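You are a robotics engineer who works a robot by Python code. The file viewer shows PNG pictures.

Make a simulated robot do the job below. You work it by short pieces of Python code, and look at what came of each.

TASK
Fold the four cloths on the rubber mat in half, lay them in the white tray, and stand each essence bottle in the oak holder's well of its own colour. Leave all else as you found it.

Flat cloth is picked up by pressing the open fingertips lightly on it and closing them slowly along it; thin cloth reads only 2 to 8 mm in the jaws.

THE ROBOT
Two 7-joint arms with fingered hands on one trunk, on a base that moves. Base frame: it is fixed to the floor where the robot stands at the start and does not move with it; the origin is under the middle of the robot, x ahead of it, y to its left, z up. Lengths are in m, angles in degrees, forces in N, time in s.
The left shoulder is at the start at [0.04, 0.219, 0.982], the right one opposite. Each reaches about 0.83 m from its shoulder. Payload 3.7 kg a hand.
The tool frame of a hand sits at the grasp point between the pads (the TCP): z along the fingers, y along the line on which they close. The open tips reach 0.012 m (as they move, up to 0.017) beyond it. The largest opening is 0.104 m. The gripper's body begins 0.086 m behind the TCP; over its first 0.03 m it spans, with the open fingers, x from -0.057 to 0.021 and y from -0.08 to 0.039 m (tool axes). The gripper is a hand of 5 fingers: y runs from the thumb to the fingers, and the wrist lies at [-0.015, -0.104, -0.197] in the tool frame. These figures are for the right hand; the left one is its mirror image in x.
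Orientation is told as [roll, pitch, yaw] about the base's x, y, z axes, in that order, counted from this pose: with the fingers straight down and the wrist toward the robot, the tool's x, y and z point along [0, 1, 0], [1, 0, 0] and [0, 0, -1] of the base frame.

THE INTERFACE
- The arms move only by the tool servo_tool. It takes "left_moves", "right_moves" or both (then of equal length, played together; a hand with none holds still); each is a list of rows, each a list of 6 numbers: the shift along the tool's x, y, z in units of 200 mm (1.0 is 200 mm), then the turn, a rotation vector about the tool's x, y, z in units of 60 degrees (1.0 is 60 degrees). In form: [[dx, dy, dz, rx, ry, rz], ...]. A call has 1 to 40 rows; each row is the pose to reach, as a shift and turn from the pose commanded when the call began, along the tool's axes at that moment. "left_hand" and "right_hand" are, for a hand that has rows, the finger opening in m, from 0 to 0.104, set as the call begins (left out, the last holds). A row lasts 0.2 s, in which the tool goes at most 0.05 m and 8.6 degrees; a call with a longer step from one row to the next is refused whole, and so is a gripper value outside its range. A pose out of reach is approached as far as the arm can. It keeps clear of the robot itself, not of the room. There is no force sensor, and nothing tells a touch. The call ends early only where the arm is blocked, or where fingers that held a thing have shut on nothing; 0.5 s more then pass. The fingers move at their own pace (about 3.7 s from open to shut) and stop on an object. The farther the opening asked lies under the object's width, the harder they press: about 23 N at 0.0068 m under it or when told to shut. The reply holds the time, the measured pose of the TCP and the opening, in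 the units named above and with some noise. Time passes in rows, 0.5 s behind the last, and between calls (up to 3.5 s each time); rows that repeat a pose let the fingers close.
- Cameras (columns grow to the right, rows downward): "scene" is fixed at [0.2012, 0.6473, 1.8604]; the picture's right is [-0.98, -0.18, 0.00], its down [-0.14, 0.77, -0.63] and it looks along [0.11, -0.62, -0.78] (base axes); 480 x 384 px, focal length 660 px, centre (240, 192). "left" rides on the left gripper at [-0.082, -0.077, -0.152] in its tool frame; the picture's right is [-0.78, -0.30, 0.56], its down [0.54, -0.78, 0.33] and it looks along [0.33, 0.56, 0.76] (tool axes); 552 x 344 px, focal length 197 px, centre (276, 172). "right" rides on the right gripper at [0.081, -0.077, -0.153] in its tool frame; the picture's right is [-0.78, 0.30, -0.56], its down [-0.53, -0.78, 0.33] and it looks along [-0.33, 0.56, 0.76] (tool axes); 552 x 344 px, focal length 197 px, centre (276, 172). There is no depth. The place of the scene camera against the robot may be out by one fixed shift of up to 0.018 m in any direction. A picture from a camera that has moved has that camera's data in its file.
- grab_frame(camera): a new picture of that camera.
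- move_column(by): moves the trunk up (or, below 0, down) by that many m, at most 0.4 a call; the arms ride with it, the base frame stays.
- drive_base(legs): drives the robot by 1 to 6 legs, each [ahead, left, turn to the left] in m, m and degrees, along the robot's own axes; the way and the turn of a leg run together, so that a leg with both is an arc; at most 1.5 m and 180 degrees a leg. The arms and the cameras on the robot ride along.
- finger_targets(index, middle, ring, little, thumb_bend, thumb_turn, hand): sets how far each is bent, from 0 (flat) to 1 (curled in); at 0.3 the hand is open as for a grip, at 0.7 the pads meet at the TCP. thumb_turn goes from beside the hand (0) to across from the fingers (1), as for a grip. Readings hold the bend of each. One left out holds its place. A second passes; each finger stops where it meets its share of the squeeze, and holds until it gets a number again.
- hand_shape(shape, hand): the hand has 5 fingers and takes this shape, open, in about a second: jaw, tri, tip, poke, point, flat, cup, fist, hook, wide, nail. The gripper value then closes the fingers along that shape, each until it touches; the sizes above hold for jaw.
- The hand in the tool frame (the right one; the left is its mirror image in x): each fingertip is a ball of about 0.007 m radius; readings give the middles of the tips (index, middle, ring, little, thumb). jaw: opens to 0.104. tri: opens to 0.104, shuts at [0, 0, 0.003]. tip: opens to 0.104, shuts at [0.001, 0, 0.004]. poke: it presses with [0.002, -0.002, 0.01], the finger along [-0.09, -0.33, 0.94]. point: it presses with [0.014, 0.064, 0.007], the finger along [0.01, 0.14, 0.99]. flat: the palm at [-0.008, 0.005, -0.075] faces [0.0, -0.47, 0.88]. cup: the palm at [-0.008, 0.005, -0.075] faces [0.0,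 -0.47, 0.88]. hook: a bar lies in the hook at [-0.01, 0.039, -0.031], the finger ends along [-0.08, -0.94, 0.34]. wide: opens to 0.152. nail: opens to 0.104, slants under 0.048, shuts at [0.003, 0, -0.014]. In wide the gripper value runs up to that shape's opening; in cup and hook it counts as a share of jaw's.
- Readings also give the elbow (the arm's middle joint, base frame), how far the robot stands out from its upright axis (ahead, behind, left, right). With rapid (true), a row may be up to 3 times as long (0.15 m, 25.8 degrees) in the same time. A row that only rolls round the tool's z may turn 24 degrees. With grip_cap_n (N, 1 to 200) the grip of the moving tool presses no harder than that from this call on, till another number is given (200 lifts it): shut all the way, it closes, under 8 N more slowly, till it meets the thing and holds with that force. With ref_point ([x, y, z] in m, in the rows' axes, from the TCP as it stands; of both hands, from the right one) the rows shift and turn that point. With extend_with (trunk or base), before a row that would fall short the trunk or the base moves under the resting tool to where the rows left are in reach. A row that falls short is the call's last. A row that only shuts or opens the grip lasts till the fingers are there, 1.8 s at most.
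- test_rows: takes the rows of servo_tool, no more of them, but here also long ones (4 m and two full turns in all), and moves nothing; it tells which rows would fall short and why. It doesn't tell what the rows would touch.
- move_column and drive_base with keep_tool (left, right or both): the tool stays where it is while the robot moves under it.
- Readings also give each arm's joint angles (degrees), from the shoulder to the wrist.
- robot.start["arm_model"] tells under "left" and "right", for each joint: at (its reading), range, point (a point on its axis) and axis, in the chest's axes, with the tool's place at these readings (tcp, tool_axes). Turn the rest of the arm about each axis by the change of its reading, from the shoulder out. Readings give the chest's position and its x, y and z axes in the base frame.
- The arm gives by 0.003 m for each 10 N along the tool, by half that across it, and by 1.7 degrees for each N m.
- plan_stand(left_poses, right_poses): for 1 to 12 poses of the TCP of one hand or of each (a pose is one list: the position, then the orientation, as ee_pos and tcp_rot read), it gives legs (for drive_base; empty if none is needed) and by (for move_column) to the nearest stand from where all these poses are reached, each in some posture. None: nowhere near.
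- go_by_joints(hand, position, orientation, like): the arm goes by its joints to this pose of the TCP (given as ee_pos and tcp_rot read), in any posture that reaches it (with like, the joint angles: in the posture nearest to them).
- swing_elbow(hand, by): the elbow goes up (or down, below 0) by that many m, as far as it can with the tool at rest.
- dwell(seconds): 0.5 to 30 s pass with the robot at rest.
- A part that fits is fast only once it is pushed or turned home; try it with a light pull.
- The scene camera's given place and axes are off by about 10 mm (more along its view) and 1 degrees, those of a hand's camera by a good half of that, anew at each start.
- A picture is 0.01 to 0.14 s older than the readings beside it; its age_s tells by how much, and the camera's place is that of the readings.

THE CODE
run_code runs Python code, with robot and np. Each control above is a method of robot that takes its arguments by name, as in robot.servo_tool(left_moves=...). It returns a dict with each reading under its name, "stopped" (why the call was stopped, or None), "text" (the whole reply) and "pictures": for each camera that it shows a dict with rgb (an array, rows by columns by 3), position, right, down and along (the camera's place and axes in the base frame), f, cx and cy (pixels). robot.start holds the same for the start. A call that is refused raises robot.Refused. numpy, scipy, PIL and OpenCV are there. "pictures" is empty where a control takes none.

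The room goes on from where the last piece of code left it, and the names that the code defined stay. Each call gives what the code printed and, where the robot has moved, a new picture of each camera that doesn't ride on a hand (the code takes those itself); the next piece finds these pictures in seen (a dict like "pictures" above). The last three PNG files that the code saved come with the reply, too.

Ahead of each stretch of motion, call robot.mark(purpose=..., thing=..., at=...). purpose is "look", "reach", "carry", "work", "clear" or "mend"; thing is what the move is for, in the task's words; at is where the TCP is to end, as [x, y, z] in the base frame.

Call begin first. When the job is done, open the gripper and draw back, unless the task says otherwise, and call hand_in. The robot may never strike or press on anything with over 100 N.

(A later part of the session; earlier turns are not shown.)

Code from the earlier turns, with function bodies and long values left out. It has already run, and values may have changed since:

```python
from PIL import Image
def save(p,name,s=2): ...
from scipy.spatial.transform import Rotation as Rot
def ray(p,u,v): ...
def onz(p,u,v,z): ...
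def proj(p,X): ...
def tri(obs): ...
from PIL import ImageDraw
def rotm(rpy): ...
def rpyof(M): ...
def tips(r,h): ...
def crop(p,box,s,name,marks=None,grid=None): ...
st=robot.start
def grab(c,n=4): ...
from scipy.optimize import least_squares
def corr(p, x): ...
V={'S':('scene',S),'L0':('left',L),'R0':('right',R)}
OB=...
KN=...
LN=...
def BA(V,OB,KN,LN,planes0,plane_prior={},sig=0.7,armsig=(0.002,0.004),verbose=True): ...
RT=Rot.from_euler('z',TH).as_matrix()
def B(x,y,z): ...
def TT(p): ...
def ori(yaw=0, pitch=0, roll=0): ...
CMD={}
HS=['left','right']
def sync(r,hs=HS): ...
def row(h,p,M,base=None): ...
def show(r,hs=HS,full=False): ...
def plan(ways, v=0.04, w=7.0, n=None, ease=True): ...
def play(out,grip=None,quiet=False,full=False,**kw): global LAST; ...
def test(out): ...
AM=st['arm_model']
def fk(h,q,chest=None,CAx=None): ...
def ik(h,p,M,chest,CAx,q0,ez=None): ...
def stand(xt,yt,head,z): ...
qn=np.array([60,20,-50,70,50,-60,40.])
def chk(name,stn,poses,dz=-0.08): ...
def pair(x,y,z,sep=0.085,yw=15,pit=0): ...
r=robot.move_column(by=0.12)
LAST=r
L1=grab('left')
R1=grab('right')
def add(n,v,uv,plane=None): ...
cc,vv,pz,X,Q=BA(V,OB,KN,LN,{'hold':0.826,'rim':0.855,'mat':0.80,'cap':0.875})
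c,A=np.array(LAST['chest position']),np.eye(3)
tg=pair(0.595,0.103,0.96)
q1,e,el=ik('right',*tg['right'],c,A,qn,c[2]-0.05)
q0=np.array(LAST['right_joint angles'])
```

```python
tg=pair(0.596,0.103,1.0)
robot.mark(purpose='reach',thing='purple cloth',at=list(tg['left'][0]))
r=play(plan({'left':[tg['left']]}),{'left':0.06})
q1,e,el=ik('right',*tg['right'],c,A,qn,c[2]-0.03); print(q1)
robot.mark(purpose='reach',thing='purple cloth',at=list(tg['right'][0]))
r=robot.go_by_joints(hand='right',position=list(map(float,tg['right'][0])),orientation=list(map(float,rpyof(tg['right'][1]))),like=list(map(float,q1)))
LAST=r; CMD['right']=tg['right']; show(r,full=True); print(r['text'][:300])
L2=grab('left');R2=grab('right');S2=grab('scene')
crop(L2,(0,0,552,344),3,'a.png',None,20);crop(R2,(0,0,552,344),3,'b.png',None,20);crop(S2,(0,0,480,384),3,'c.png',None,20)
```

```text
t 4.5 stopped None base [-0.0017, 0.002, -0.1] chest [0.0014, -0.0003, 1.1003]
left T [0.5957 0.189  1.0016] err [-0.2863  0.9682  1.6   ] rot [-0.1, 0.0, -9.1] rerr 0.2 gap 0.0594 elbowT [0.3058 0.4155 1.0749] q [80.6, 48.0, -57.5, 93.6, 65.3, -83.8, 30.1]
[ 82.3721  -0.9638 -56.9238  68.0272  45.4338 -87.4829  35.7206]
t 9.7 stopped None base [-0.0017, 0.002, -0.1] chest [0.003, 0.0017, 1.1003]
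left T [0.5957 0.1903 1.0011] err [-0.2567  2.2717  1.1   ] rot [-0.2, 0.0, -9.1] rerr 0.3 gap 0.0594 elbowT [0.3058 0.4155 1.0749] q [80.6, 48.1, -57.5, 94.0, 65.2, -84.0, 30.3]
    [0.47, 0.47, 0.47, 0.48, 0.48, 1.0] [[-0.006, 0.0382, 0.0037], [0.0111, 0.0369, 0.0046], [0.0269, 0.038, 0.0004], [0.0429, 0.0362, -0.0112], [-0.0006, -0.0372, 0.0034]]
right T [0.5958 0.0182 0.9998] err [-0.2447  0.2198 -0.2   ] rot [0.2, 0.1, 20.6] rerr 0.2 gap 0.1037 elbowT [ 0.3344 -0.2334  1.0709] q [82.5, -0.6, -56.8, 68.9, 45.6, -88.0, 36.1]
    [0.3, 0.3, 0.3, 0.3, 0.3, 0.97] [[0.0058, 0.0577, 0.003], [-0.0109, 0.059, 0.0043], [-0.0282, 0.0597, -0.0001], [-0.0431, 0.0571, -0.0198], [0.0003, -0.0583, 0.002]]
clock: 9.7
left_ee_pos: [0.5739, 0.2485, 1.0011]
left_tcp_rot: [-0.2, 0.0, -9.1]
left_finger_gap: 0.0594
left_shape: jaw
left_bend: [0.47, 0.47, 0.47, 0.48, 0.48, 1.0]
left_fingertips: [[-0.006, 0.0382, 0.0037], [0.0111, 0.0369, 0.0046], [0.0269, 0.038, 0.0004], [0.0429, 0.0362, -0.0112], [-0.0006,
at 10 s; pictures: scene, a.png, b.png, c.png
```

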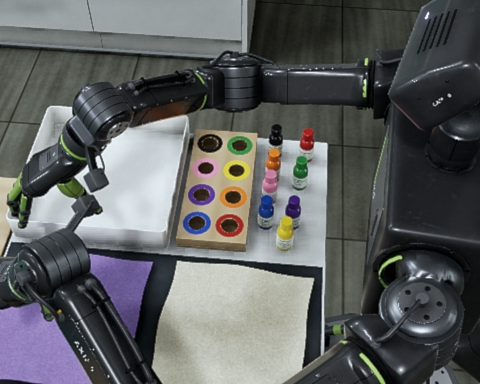

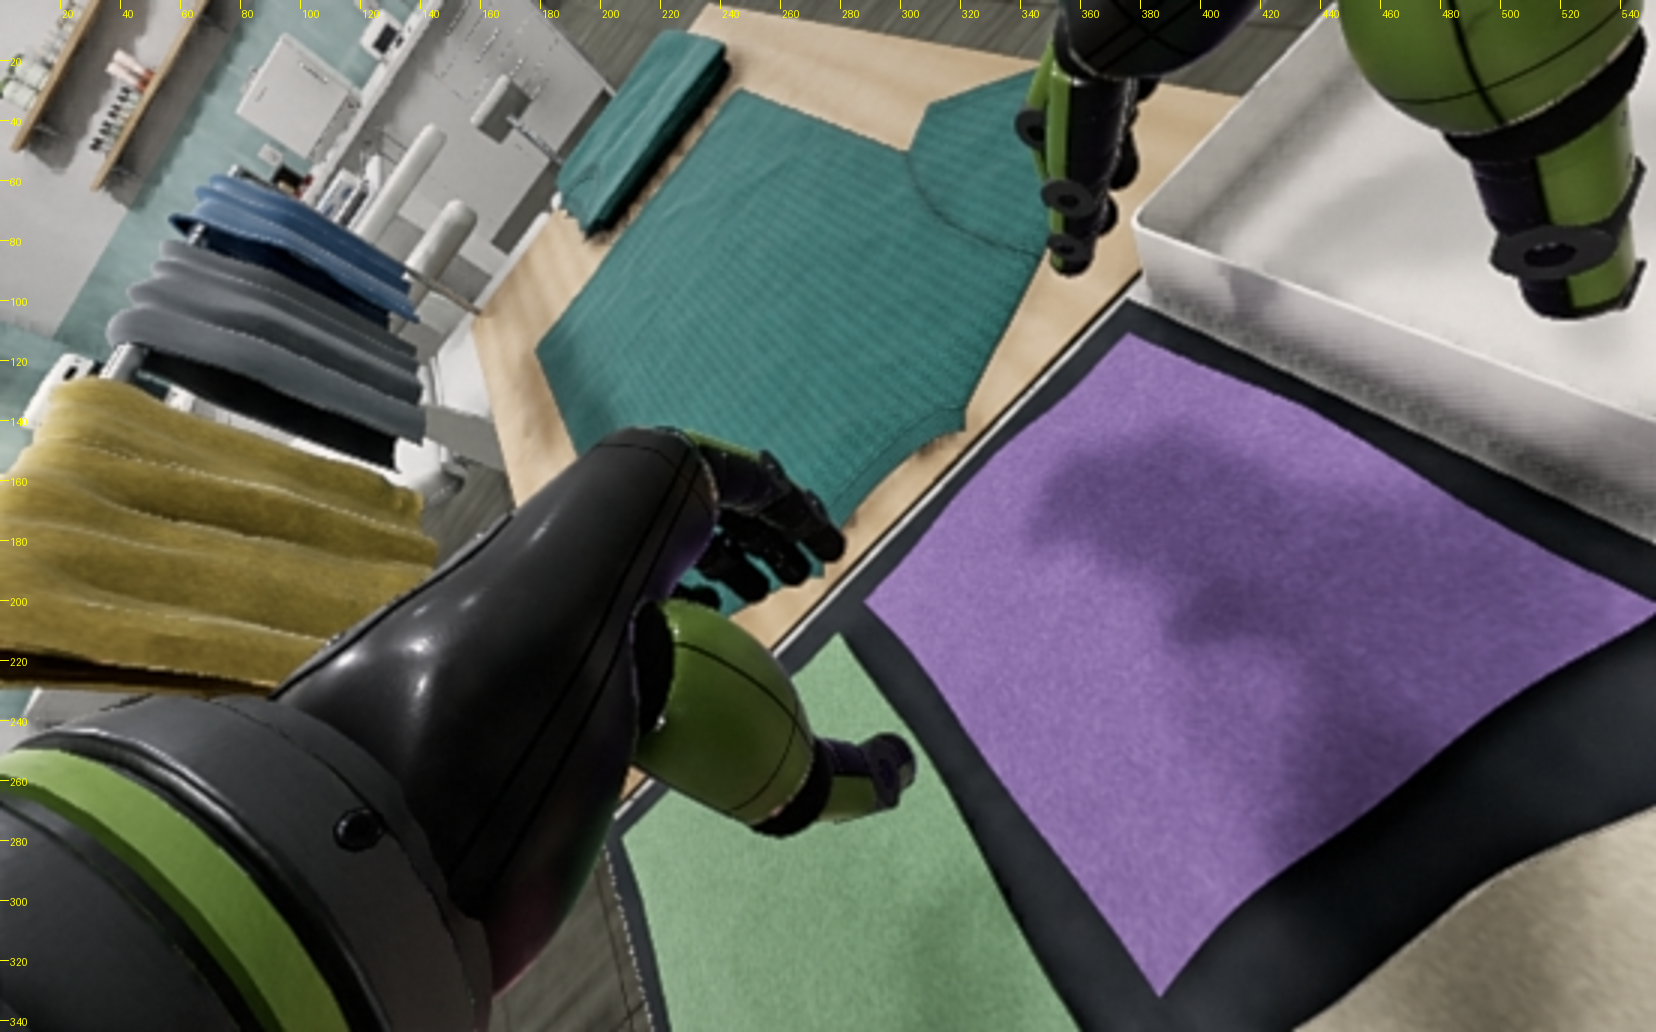

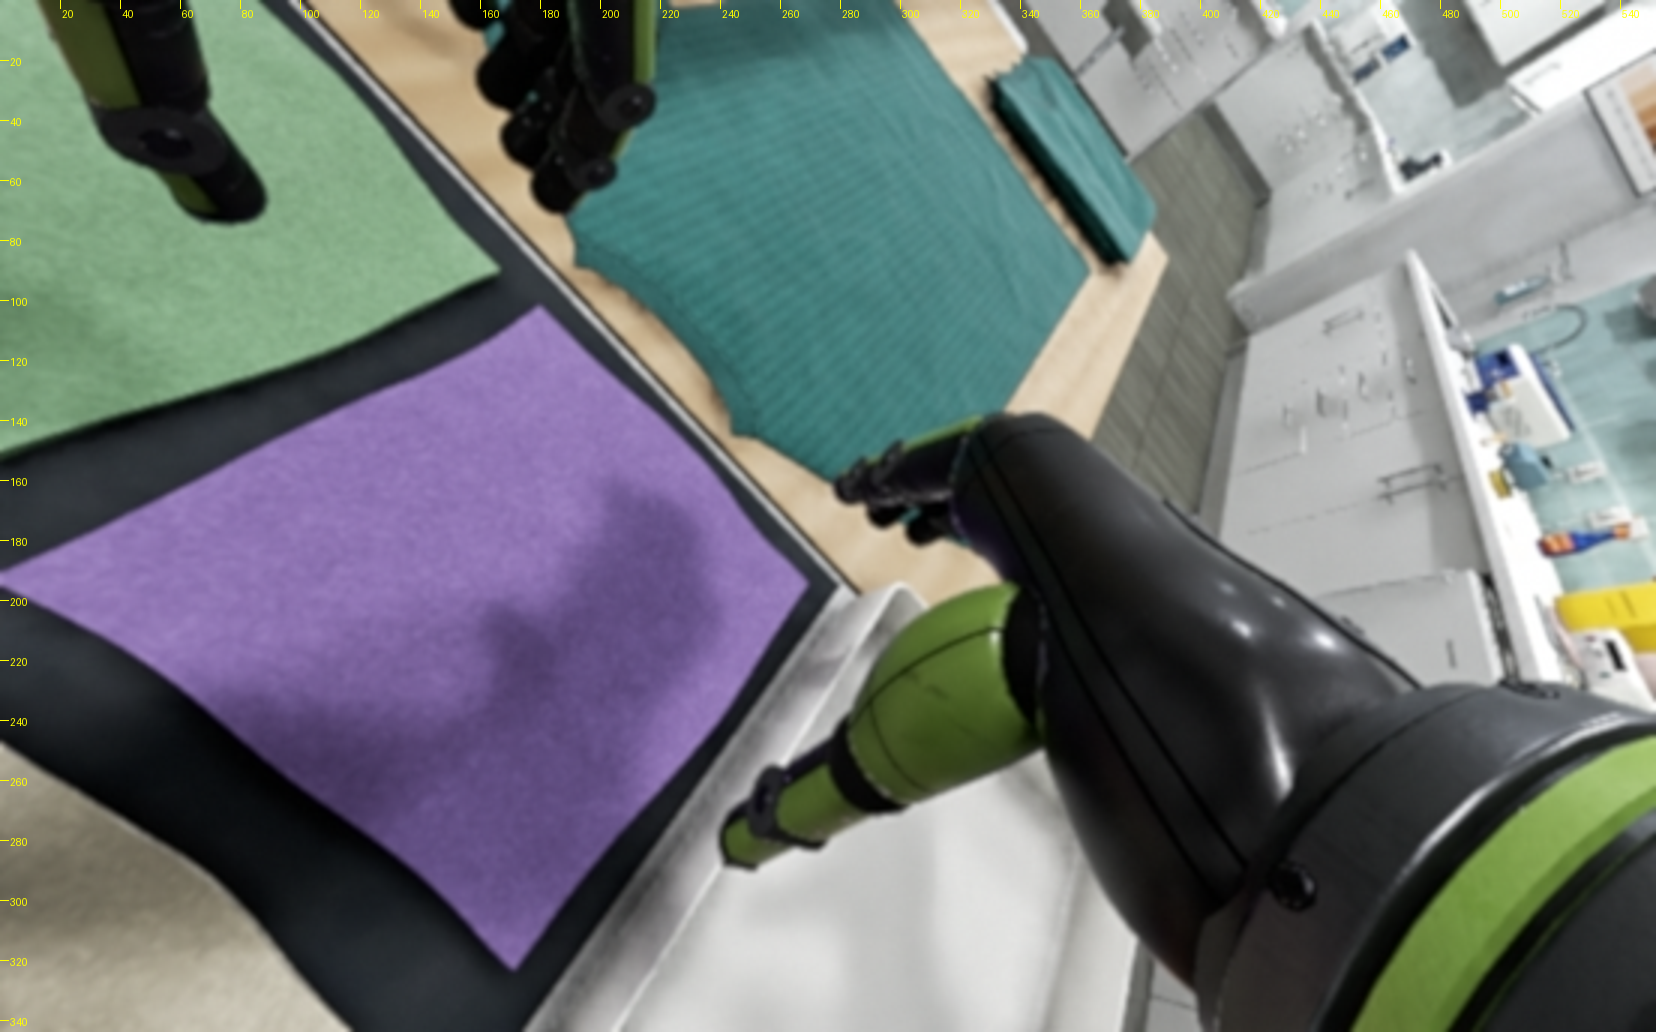

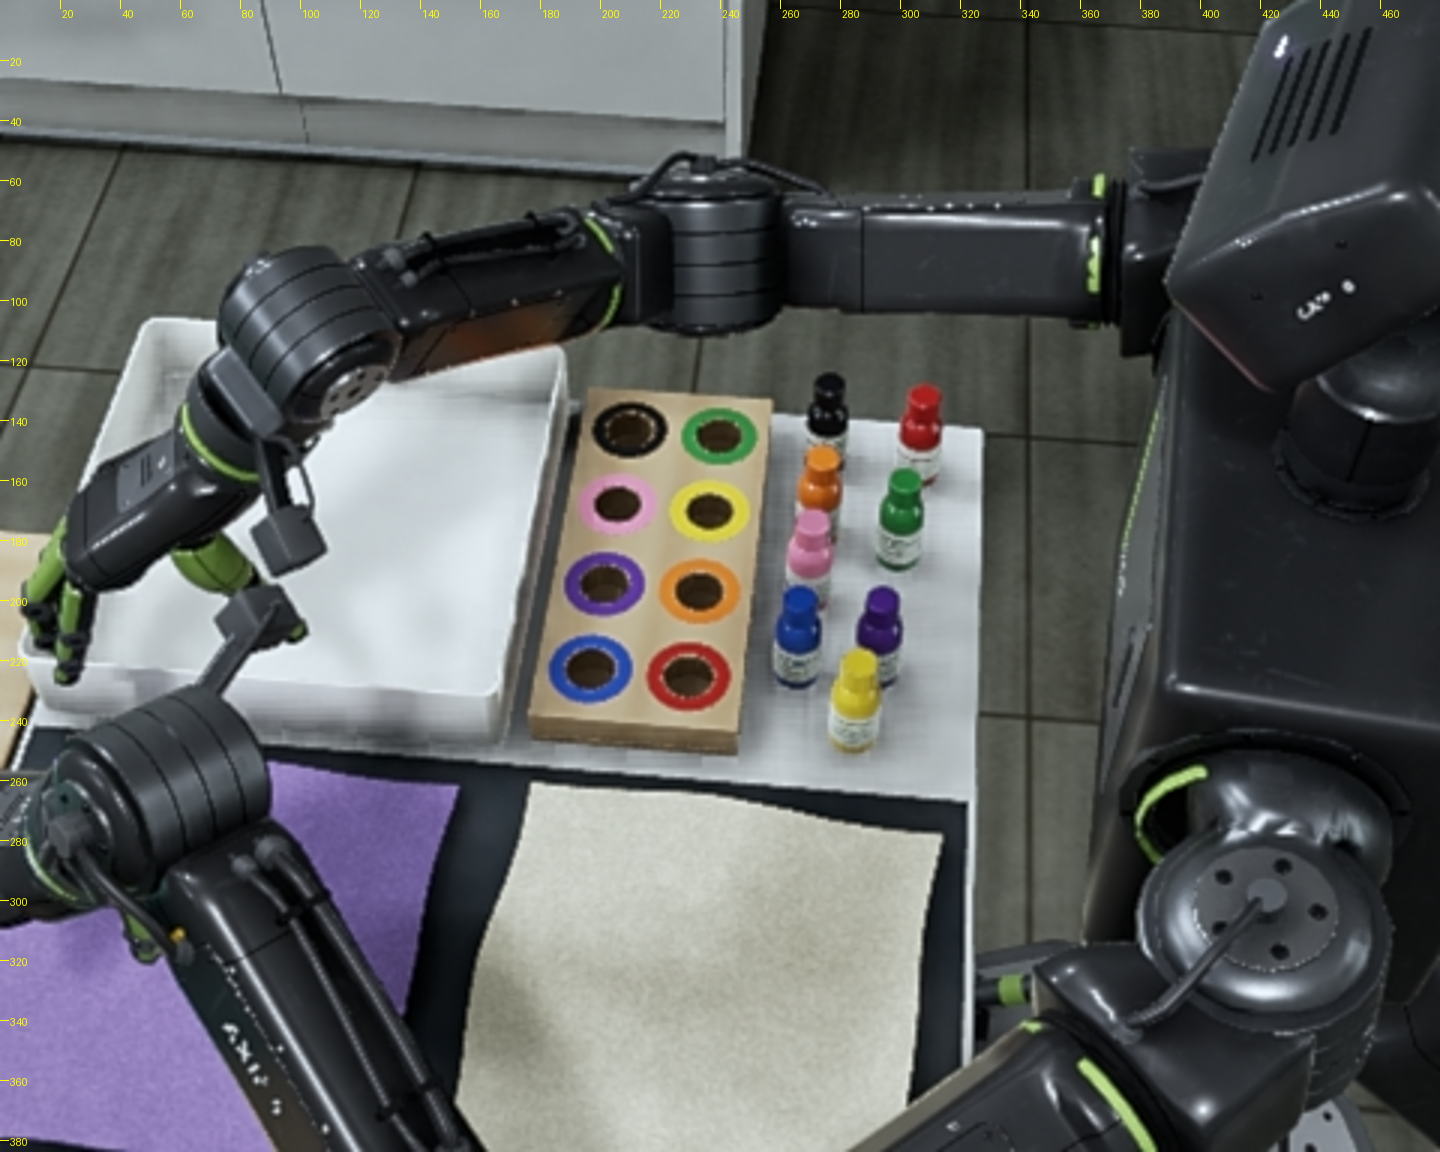

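```python
V['L2']=('left',L2);V['R2']=('right',R2)
for n,uv in {'p_fr':(1129,332),'p_fl':(863,601),'p_nl':(1160,997),'g_fr':(838,632),'g_fl':(622,836),'m_fr':(1128,298)}.items(): add(n,'L2',(uv[0]/3,uv[1]/3),'mat')
add('t_fl','L2',(1135/3,217/3,1.5))
for n,uv in {'p_fr':(809,583),'p_fl':(540,305),'p_nr':(514,971),'g_fr':(502,269),'m_fr':(838,586)}.items(): add(n,'R2',(uv[0]/3,uv[1]/3),'mat')
add('p_nr','S',(153,262))
for n,o in {'s1':{'L0':(690,85),'L1':(747,154),'L2':(739,89),'R2':(1091,270)},'s2':{'L0':(478,330),'L1':(546,373),'L2':(536,351)},'s3':{'L1':(842,588),'L2':(965,430),'R2':(732,434)},'s4':{'L0':(824,163),'L1':(883,250),'L2':(930,103)}}.items():
    for v,uv in o.items(): add(n,v,(uv[0]/3,uv[1]/3,1.0))
T2=np.vstack([tips(LAST,'left'),tips(LAST,'right')])
KN+=[('S',T2[5],(22.5,224),1.5),('S',T2[9],(98.5,210),2),('L2',T2[5],(1071/3,256/3),4),('L2',T2[9],(1580/3,288/3),8),('R2',T2[0],(556/3,190/3),4),('R2',T2[4],(232/3,197/3),7)]
cc,vv,pz,X,Q=BA(V,OB,KN,LN,{'hold':0.826,'rim':0.855,'mat':0.80,'cap':0.875})
for k in X: print(k,TT(X[k]))
import cv2
def cal(p,c): return corr(p,cc[c])
def ortho(q,z,box,res=0.001,grid=0.05,marks=None):
    x0,x1,y0,y1=box
    xs=np.arange(x1,x0,-res)-res/2; ys=np.arange(y1,y0,-res)-res/2
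    G=np.stack(np.broadcast_arrays(xs[:,None],ys[None,:],z),-1)@RT.T
    uv=proj(q,G); dep=(G-q['position'])@q['along']; uv[dep<0.02]=-100
    im=cv2.remap(q['rgb'],(uv[...,0]-0.5).astype(np.float32),(uv[...,1]-0.5).astype(np.float32),cv2.INTER_CUBIC)
    im=Image.fromarray(im); d=ImageDraw.Draw(im,'RGBA')
    if grid:
        for x in np.arange(np.ceil(x0/grid)*grid,x1,grid):
            d.line([(0,(x1-x)/res),(im.width,(x1-x)/res)],fill=(255,255,0,70)); d.text((2,(x1-x)/res),'%.2f'%x,fill=(255,60,0))
        for y in np.arange(np.ceil(y0/grid)*grid,y1,grid):
            d.line([((y1-y)/res,0),((y1-y)/res,im.height)],fill=(255,255,0,70)); d.text(((y1-y)/res+2,2),'%.2f'%y,fill=(255,60,0))
    for m in (marks or []):
        u,v=(y1-m[1])/res,(x1-m[0])/res; rr=(m[2]/res if len(m)>2 else 3); d.ellipse([u-rr,v-rr,u+rr,v+rr],outline=(255,0,0))
    return im
def side(ims,name):
    W=sum(i.width for i in ims);H=max(i.height for i in ims); o=Image.new('RGB',(W,H));x=0
    for i in ims:o.paste(i,(x,0));x+=i.width
    o.save(name)
side([ortho(Q['L2'],pz['mat'],(0.12,0.78,-0.08,0.58)),ortho(cal(S2,'scene'),pz['mat'],(0.12,0.78,-0.38,0.35))],'a.png')
```

```text
res t_fl L2 [0.1777 1.6207]
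  res t_nl L1 [-1.9867  0.0439]
  kn S [-1.1404 -0.4156]
  kn S [ 1.0213 -1.3931]
  kn S [1.7808 2.6103]
  kn S [1.1008 2.621 ]
  kn S [1.0283 1.9408]
  kn L0 [0.3721 2.3502]
  kn L0 [2.3227 3.6061]
  kn L0 [-1.8509 -3.9728]
  kn R0 [ 3.1796 -1.0836]
  kn R0 [ 2.8426 -1.4078]
  kn R0 [ 4.7604 -6.3815]
  kn S [-0.4051 -2.927 ]
  kn S [-2.5493 -1.8819]
  kn L2 [-0.1248 -6.7132]
  kn L2 [-2.6313 -8.9067]
  kn R2 [-6.036   2.4274]
  kn R2 [-10.0132   0.0766]
  ln 0.0008706392856802002
  ln 0.000990415041723155
cost
33.187722477482815
{'scene': array([ 0.0088,  0.001 ,  0.0173, -0.0128, -0.0028, -0.0111]), 'left': array([-0.0053, -0.0068, -0.0082,  0.0116, -0.0032,  0.    ]), 'right': array([ 0.0011, -0.0023,  0.0001, -0.0069, -0.0024, -0.0073])}
{'hold': np.float64(0.8285000233973717), 'rim': np.float64(0.858767968281719), 'mat': np.float64(0.8069212887942806), 'cap': np.float64(0.8772965023861005)}
{'hold': np.float64(0.002592770049703997), 'rim': np.float64(0.0029222700554369153), 'mat': np.float64(0.002755654685865276), 'cap': np.float64(0.002804136060767548)}
w_black [ 0.3971 -0.3058  0.8285]
w_green [ 0.3348 -0.3058  0.8285]
w_pink [ 0.3975 -0.2378  0.8285]
w_yellow [ 0.3351 -0.2378  0.8285]
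w_purple [ 0.3975 -0.1698  0.8285]
w_orange [ 0.3354 -0.1698  0.8285]
h_fr [ 0.4328 -0.3426  0.8286]
h_nr [ 0.3024 -0.344   0.8285]
t_nr [ 0.4507 -0.3506  0.8588]
t_fr [ 0.7435 -0.3508  0.8588]
t_fl [ 0.7423 -0.0577  0.8588]
t_nl [ 0.4514 -0.0579  0.8587]
p_fr [ 0.7237 -0.0213  0.8072]
m_fr [ 0.7438 -0.0419  0.8065]
c_orange [ 0.2626 -0.2493  0.8772]
w_blue [ 0.3978 -0.1017  0.8285]
h_fl [ 0.4327 -0.0647  0.8284]
c_pink [ 0.2655 -0.1944  0.8774]
p_nr [ 0.47   -0.0215  0.8069]
b_fr [ 0.4266 -0.028   0.807 ]
p_fl [0.7241 0.2304 0.8069]
p_nl [0.4682 0.2295 0.8069]
g_fr [0.7216 0.2597 0.8069]
g_fl [0.7298 0.5117 0.8069]
s1 [ 1.4659 -0.076   0.8075]
s2 [1.4735 0.4144 0.8077]
s3 [0.7679 0.0913 0.8027]
s4 [ 1.0646 -0.1266  0.8117]
at 10 s; pictures: a.png
```

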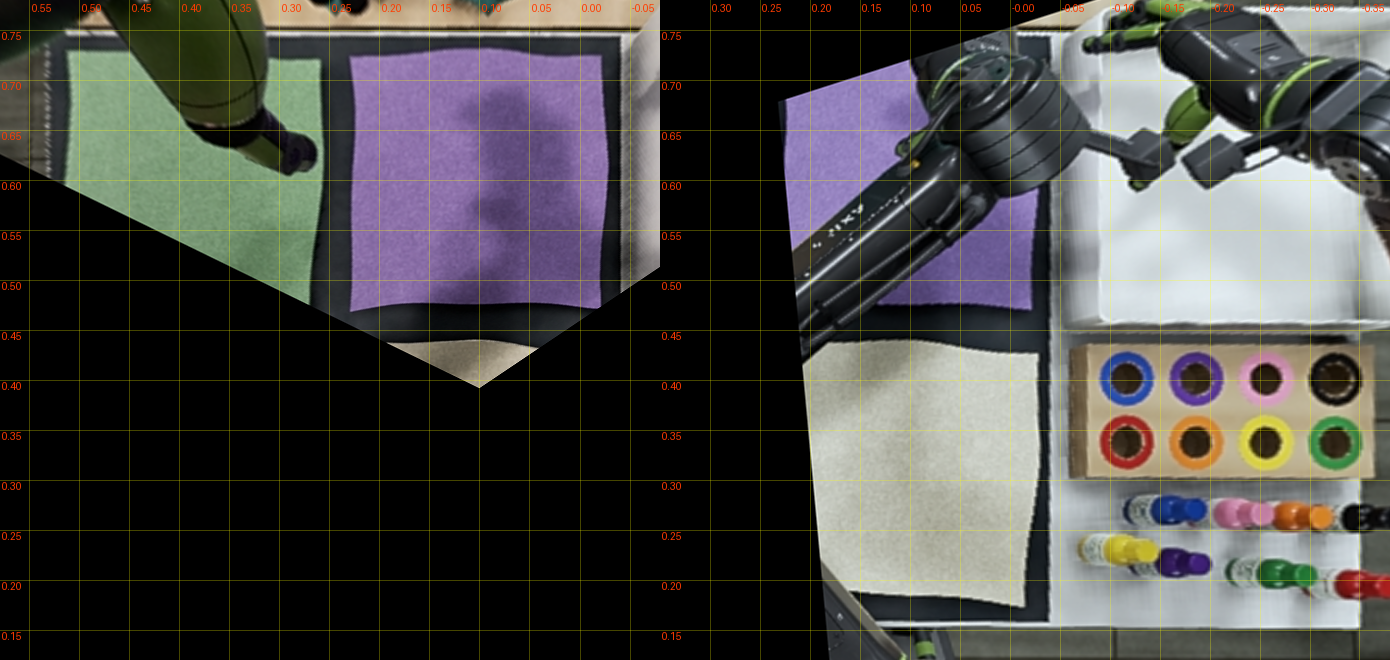

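```python
tg=pair(0.600,0.101,0.828)
robot.mark(purpose='reach',thing='purple cloth',at=list(B(0.6,0.101,0.812)))
r=play(plan({h:[tg[h]] for h in HS},v=0.035),{'left':0.06,'right':0.06},full=True)
L3=grab('left');R3=grab('right');S3=grab('scene')
T3=np.vstack([tips(LAST,'left'),tips(LAST,'right')])
crop(L3,(150,0,552,344),3,'a.png',proj(cal(L3,'left'),T3),20);crop(R3,(0,0,402,344),3,'b.png',proj(cal(R3,'right'),T3),20)
```

```text
t 12.2 stopped None base [-0.0017, 0.002, -0.1] chest [0.0029, 0.0016, 1.1002]
left T [0.6001 0.1862 0.8297] err [0.0626 0.2227 1.7   ] rot [-0.2, 0.0, -9.1] rerr 0.3 gap 0.0594 elbowT [0.2822 0.4221 1.0051] q [62.0, 49.2, -63.2, 94.2, 52.5, -64.2, 34.3]
    [0.47, 0.47, 0.47, 0.48, 0.48, 1.0] [[-0.006, 0.0382, 0.0037], [0.0111, 0.0369, 0.0046], [0.0269, 0.038, 0.0004], [0.0429, 0.0362, -0.0112], [-0.0006, -0.0372, 0.0034]]
right T [0.5999 0.0153 0.8279] err [-0.1148 -0.7048 -0.1   ] rot [0.2, 0.1, 20.6] rerr 0.2 gap 0.0605 elbowT [ 0.3111 -0.2459  0.9789] q [66.0, 2.4, -65.2, 69.1, 36.0, -71.9, 39.0]
    [0.47, 0.47, 0.47, 0.47, 0.46, 1.0] [[0.0054, 0.0372, 0.0041], [-0.011, 0.0367, 0.0037], [-0.027, 0.0379, 0.0004], [-0.0425, 0.04, -0.0124], [0.0006, -0.0371, 0.0033]]
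at 12 s; pictures: scene, a.png, b.png
```

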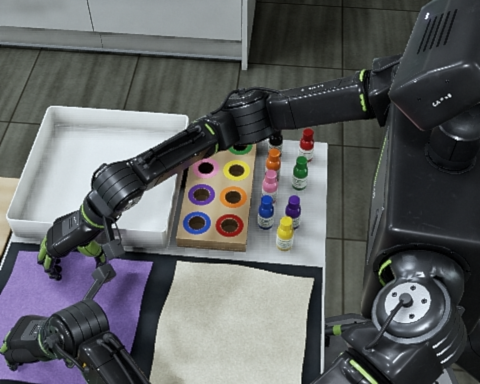

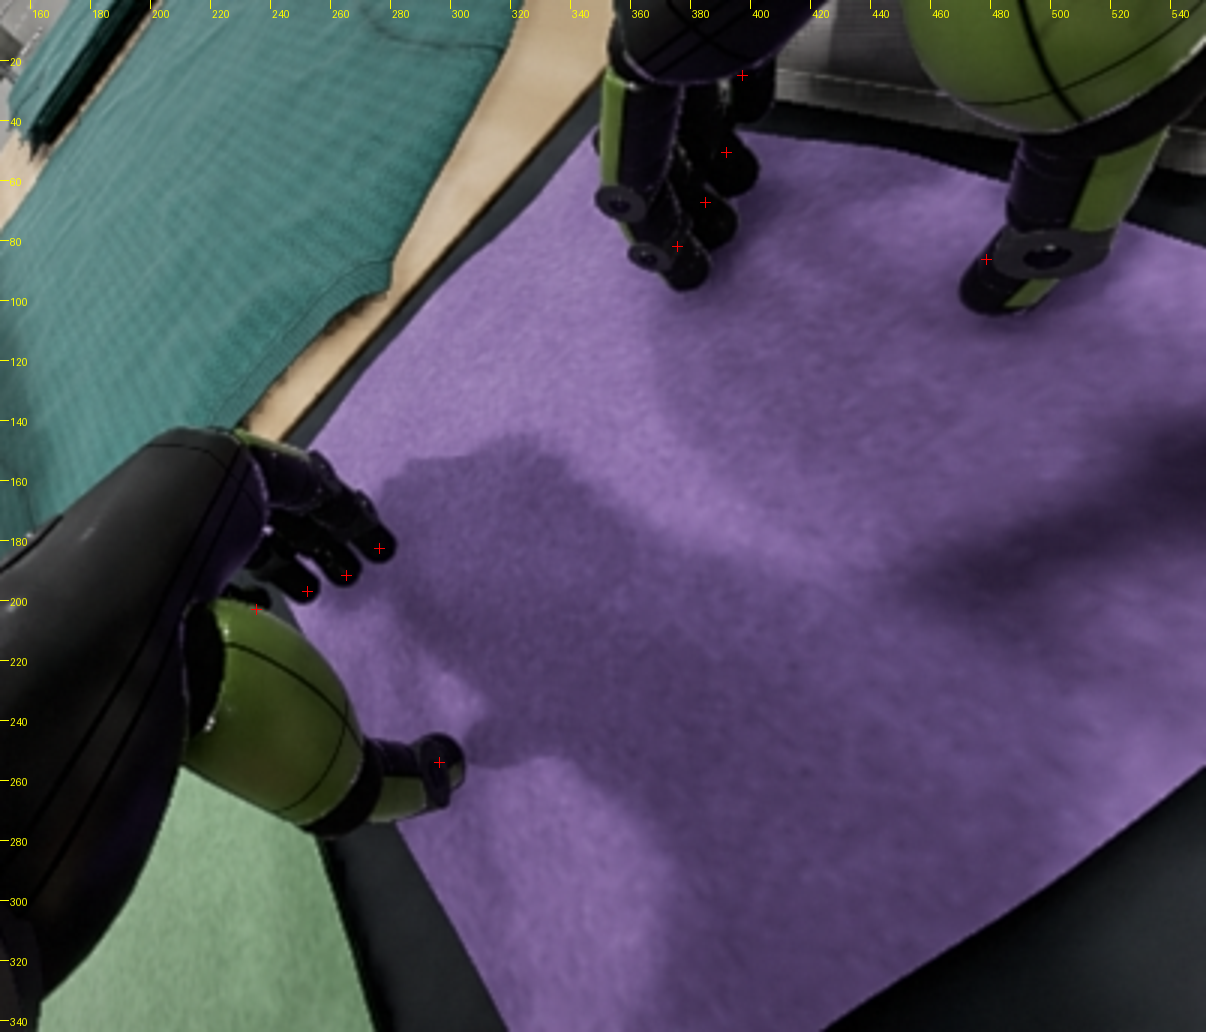

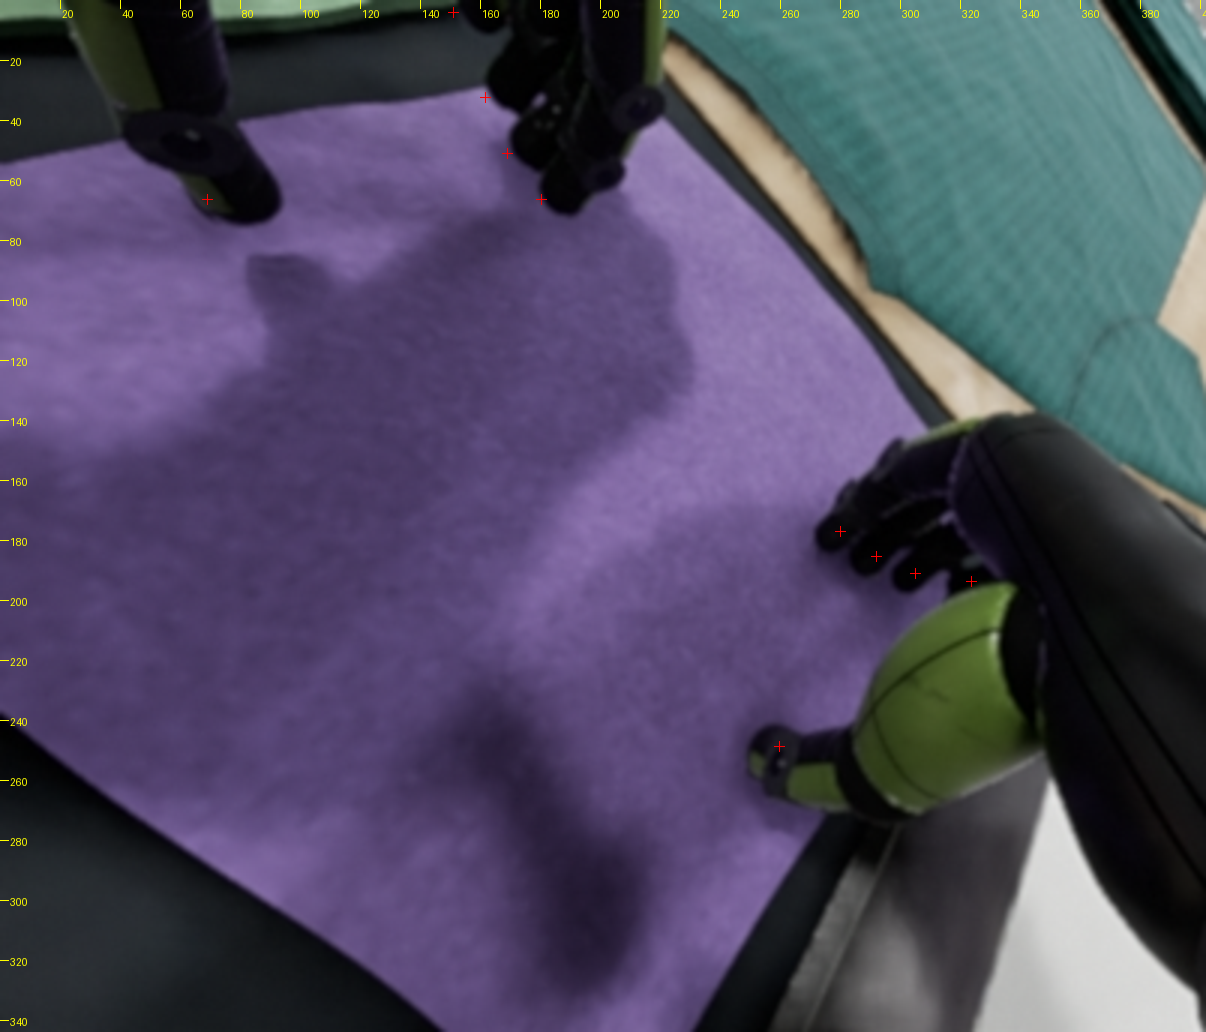

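```python
CMD['left']=(CMD['left'][0]+np.array([0,0,0.0014]),CMD['left'][1])
def touchinfo(r,h,ref):
    dz=(r[h+'_ee_pos'][2]-CMD[h][0][2])*1000
    df=(np.array(r[h+'_fingertips'])-np.array(ref[h+'_fingertips']))*1000
    dr=Rot.from_matrix(rotm(ref[h+'_tcp_rot']).T@rotm(r[h+'_tcp_rot'])).as_rotvec(degrees=True)
    return dz,df,dr
ref=LAST; act=list(HS)
for z in (0.821,0.817,0.814,0.811):
    r=play({h:[(np.r_[CMD[h][0][:2],z],CMD[h][1])] for h in act},quiet=True)
    for h in list(act):
        dz,df,dr=touchinfo(r,h,ref)
        print(z,h,'dz %.1f'%dz,'dy',df[:,1].round(1),'dzt',df[:,2].round(1),'rot',dr.round(1),'gap',r[h+'_finger_gap'])
        if dz>1.0 or np.abs(df).max()>1.2: act.remove(h)
    if not act: break
L4=grab('left');R4=grab('right')
crop(L4,(150,0,552,344),3,'a.png',None,20);crop(R4,(0,0,402,344),3,'b.png',None,20)
```

```text
0.821 left dz 0.6 dy [0. 0. 0. 0. 0.] dzt [0. 0. 0. 0. 0.] rot [0. 0. 0.] gap 0.0594
0.821 right dz 1.5 dy [ 0.   0.   0.   0.  -0.8] dzt [0.  0.  0.  0.  0.3] rot [-0.2  0.  -0. ] gap 0.0608
0.817 left dz 0.1 dy [0. 0. 0. 0. 0.] dzt [0. 0. 0. 0. 0.] rot [0.1 0.  0.1] gap 0.0594
0.814 left dz 1.3 dy [0. 0. 0. 0. 0.] dzt [0. 0. 0. 0. 0.] rot [0. 0. 0.] gap 0.0594
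at 14 s; pictures: scene, a.png, b.png
```

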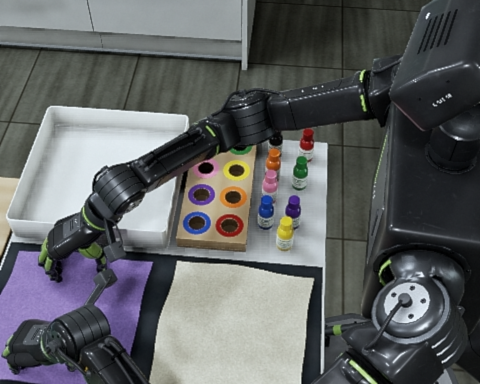

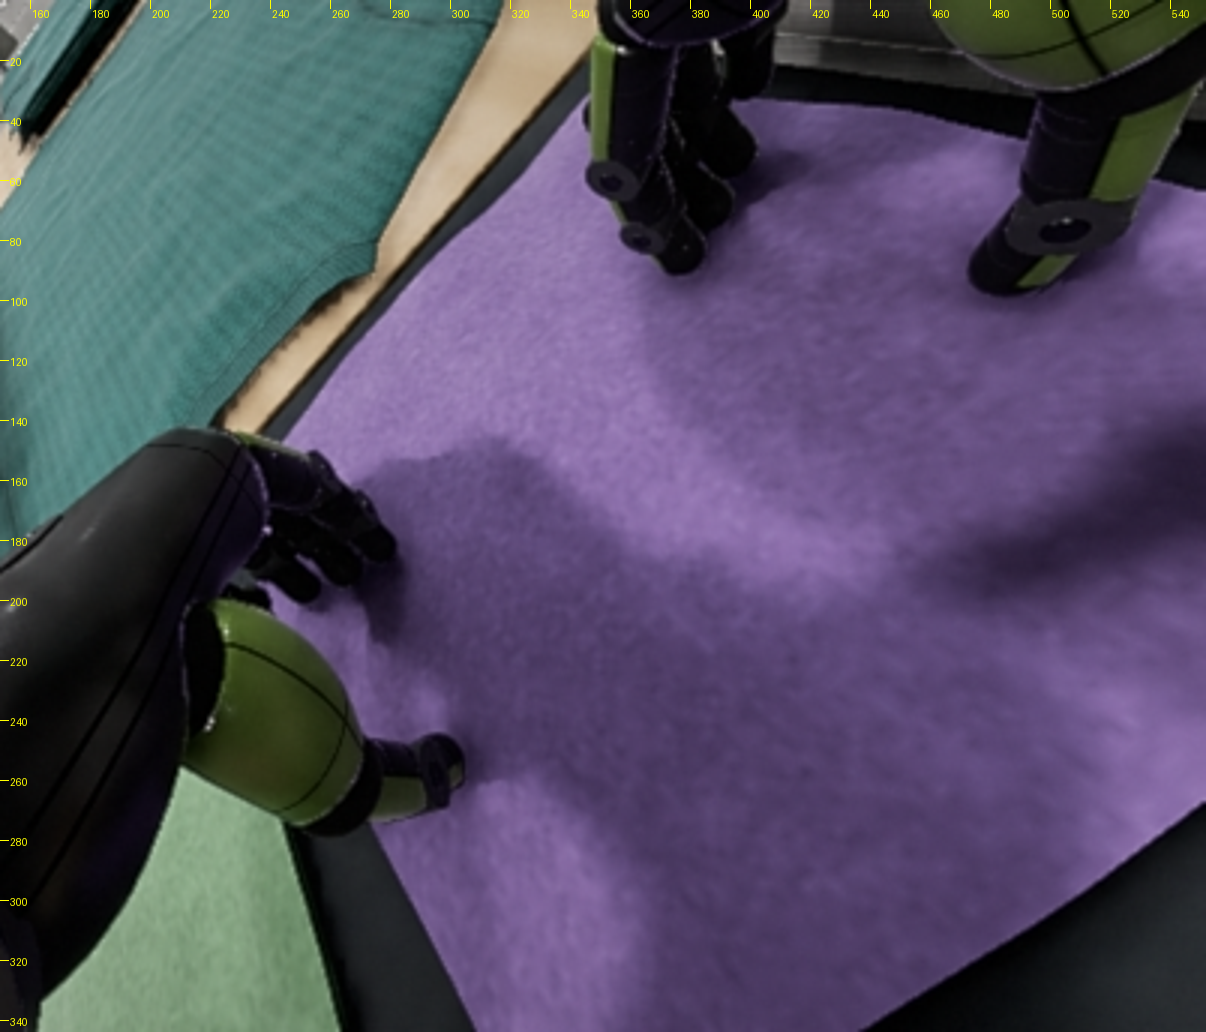

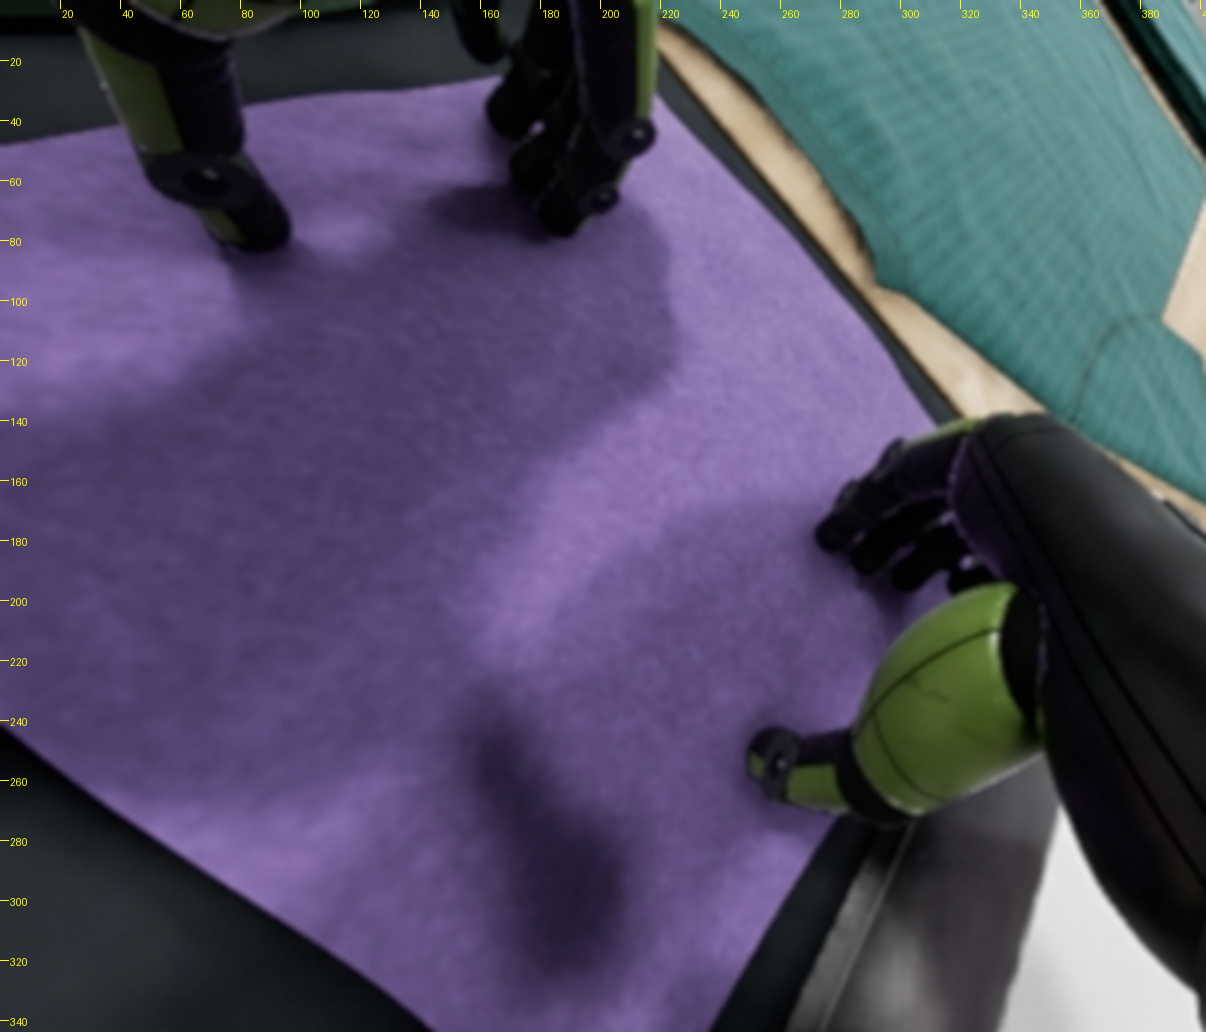

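```python
def step(zs):
    r=play({h:[(np.r_[CMD[h][0][:2],z],CMD[h][1])] for h,z in zs.items()},quiet=True)
    for h in HS:
        dz,df,dr=touchinfo(r,h,ref)
        print(h,'%.4f'%CMD[h][0][2],'dz %.1f'%dz,'dy',df[:,1].round(1),'dzt',df[:,2].round(1),'rot',dr.round(1),'gap',r[h+'_finger_gap'],r[h+'_bend'])
step({'left':0.811,'right':0.817})
L4=grab('left');R4=grab('right')
def gam(p,g=0.6):
    q=dict(p); q['rgb']=(255*(p['rgb']/255.)**g).astype(np.uint8); return q
crop(gam(L4),(330,10,552,140),6,'a.png',None,20);crop(gam(R4),(20,10,242,140),6,'b.png',None,20)
```

```text
left 0.8110 dz 3.1 dy [ 0.   0.   0.   0.  -0.8] dzt [0.  0.  0.  0.  0.5] rot [-0.1 -0.   0.1] gap 0.0598 [0.47, 0.47, 0.47, 0.48, 0.47, 1.0]
right 0.8170 dz 4.5 dy [ 0.   0.   0.   0.  -0.6] dzt [ 0.   0.   0.   0.  -1.9] rot [-0.5  0.  -0. ] gap 0.0594 [0.47, 0.47, 0.47, 0.47, 0.49, 1.0]
at 15 s; pictures: scene, a.png, b.png
```

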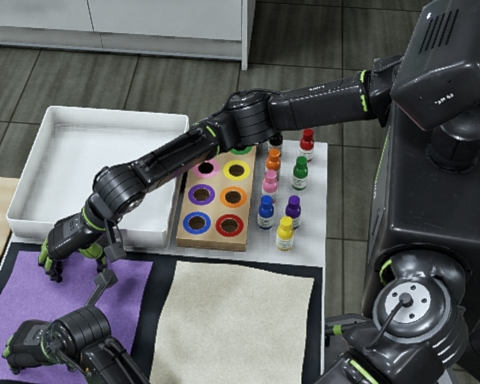

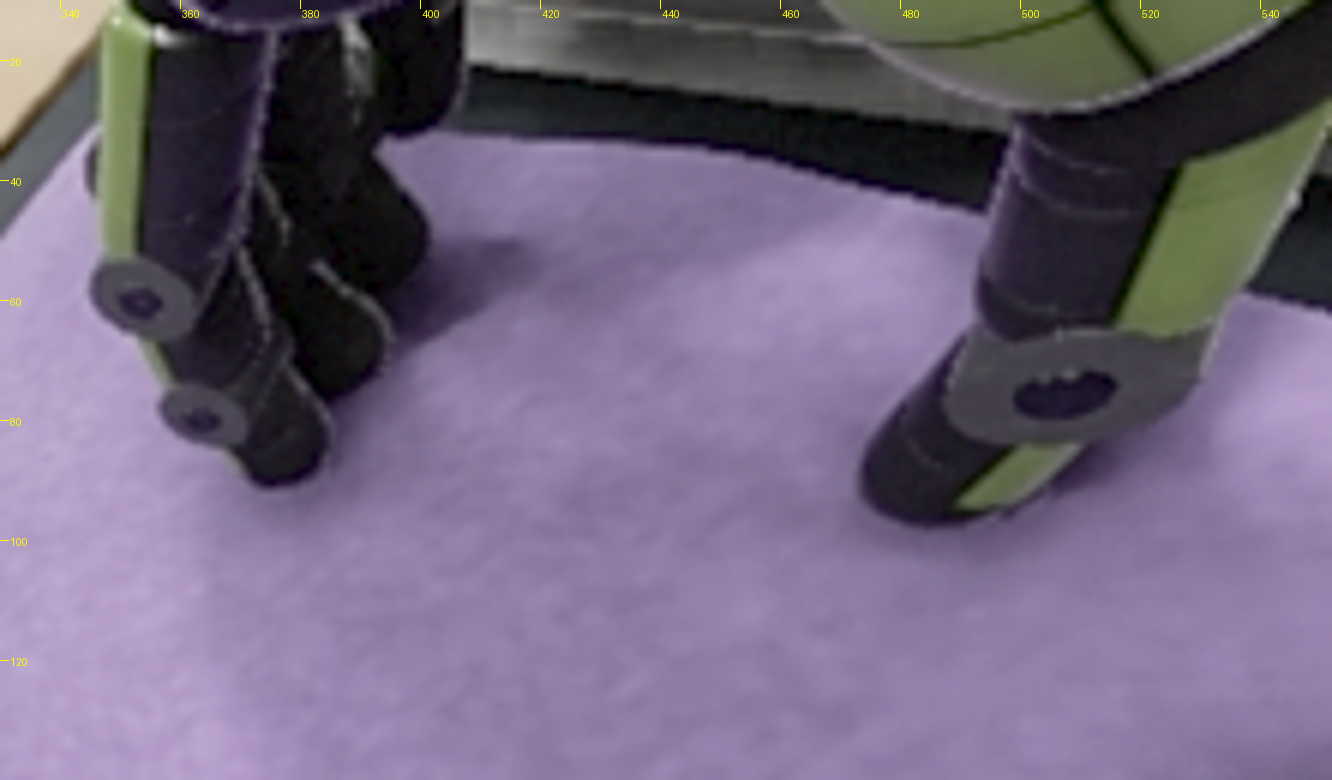

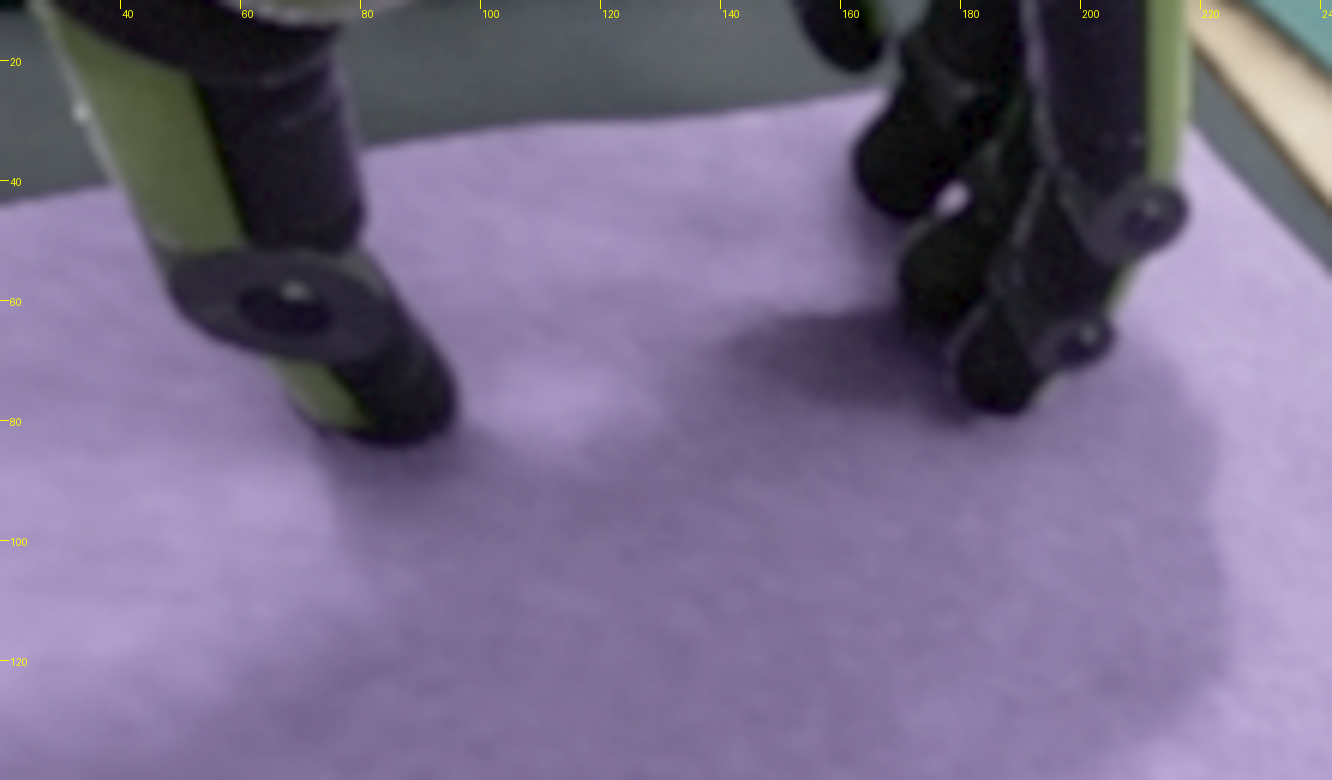

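```python
robot.mark(purpose='work',thing='purple cloth',at=list(B(0.6,0.101,0.815)))
def hold(zs,n): return {h:[(np.r_[CMD[h][0][:2],z],CMD[h][1])]*n for h,z in zs.items()}
r=play(hold({'left':0.8115,'right':0.819},4),{'left':0.03,'right':0.03},full=True)
L4=grab('left');R4=grab('right')
crop(gam(L4),(150,0,552,344),3,'a.png',None,20);crop(gam(R4),(0,0,402,344),3,'b.png',None,20)
```

```text
t 16.0 stopped None base [-0.0017, 0.002, -0.1] chest [0.0027, 0.0016, 1.1003]
left T [0.601  0.1853 0.8131] err [ 0.9782 -0.6727  1.6   ] rot [-0.3, -0.2, -9.3] rerr 0.4 gap 0.0245 elbowT [0.2812 0.4201 0.998 ] q [60.2, 48.8, -63.5, 93.2, 51.2, -62.0, 34.4]
    [0.67, 0.64, 0.63, 0.64, 0.63, 1.0] [[-0.0055, 0.013, 0.0017], [0.0104, 0.0164, 0.0019], [0.0273, 0.0164, 0.0005], [0.0428, 0.0176, -0.0122], [-0.0018, -0.0067, -0.0008]]
right T [0.6004 0.016  0.8206] err [ 0.3527 -0.048   1.6   ] rot [0.2, -0.1, 20.7] rerr 0.2 gap 0.0238 elbowT [ 0.3092 -0.2458  0.976 ] q [65.3, 2.3, -65.4, 68.6, 35.4, -70.8, 38.9]
    [0.65, 0.62, 0.63, 0.64, 0.65, 1.0] [[0.006, 0.0166, 0.003], [-0.0109, 0.0181, 0.0034], [-0.0272, 0.0166, 0.0011], [-0.0429, 0.0169, -0.0115], [0.0018, -0.0048, -0.0028]]
at 17 s; pictures: scene, a.png, b.png
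```

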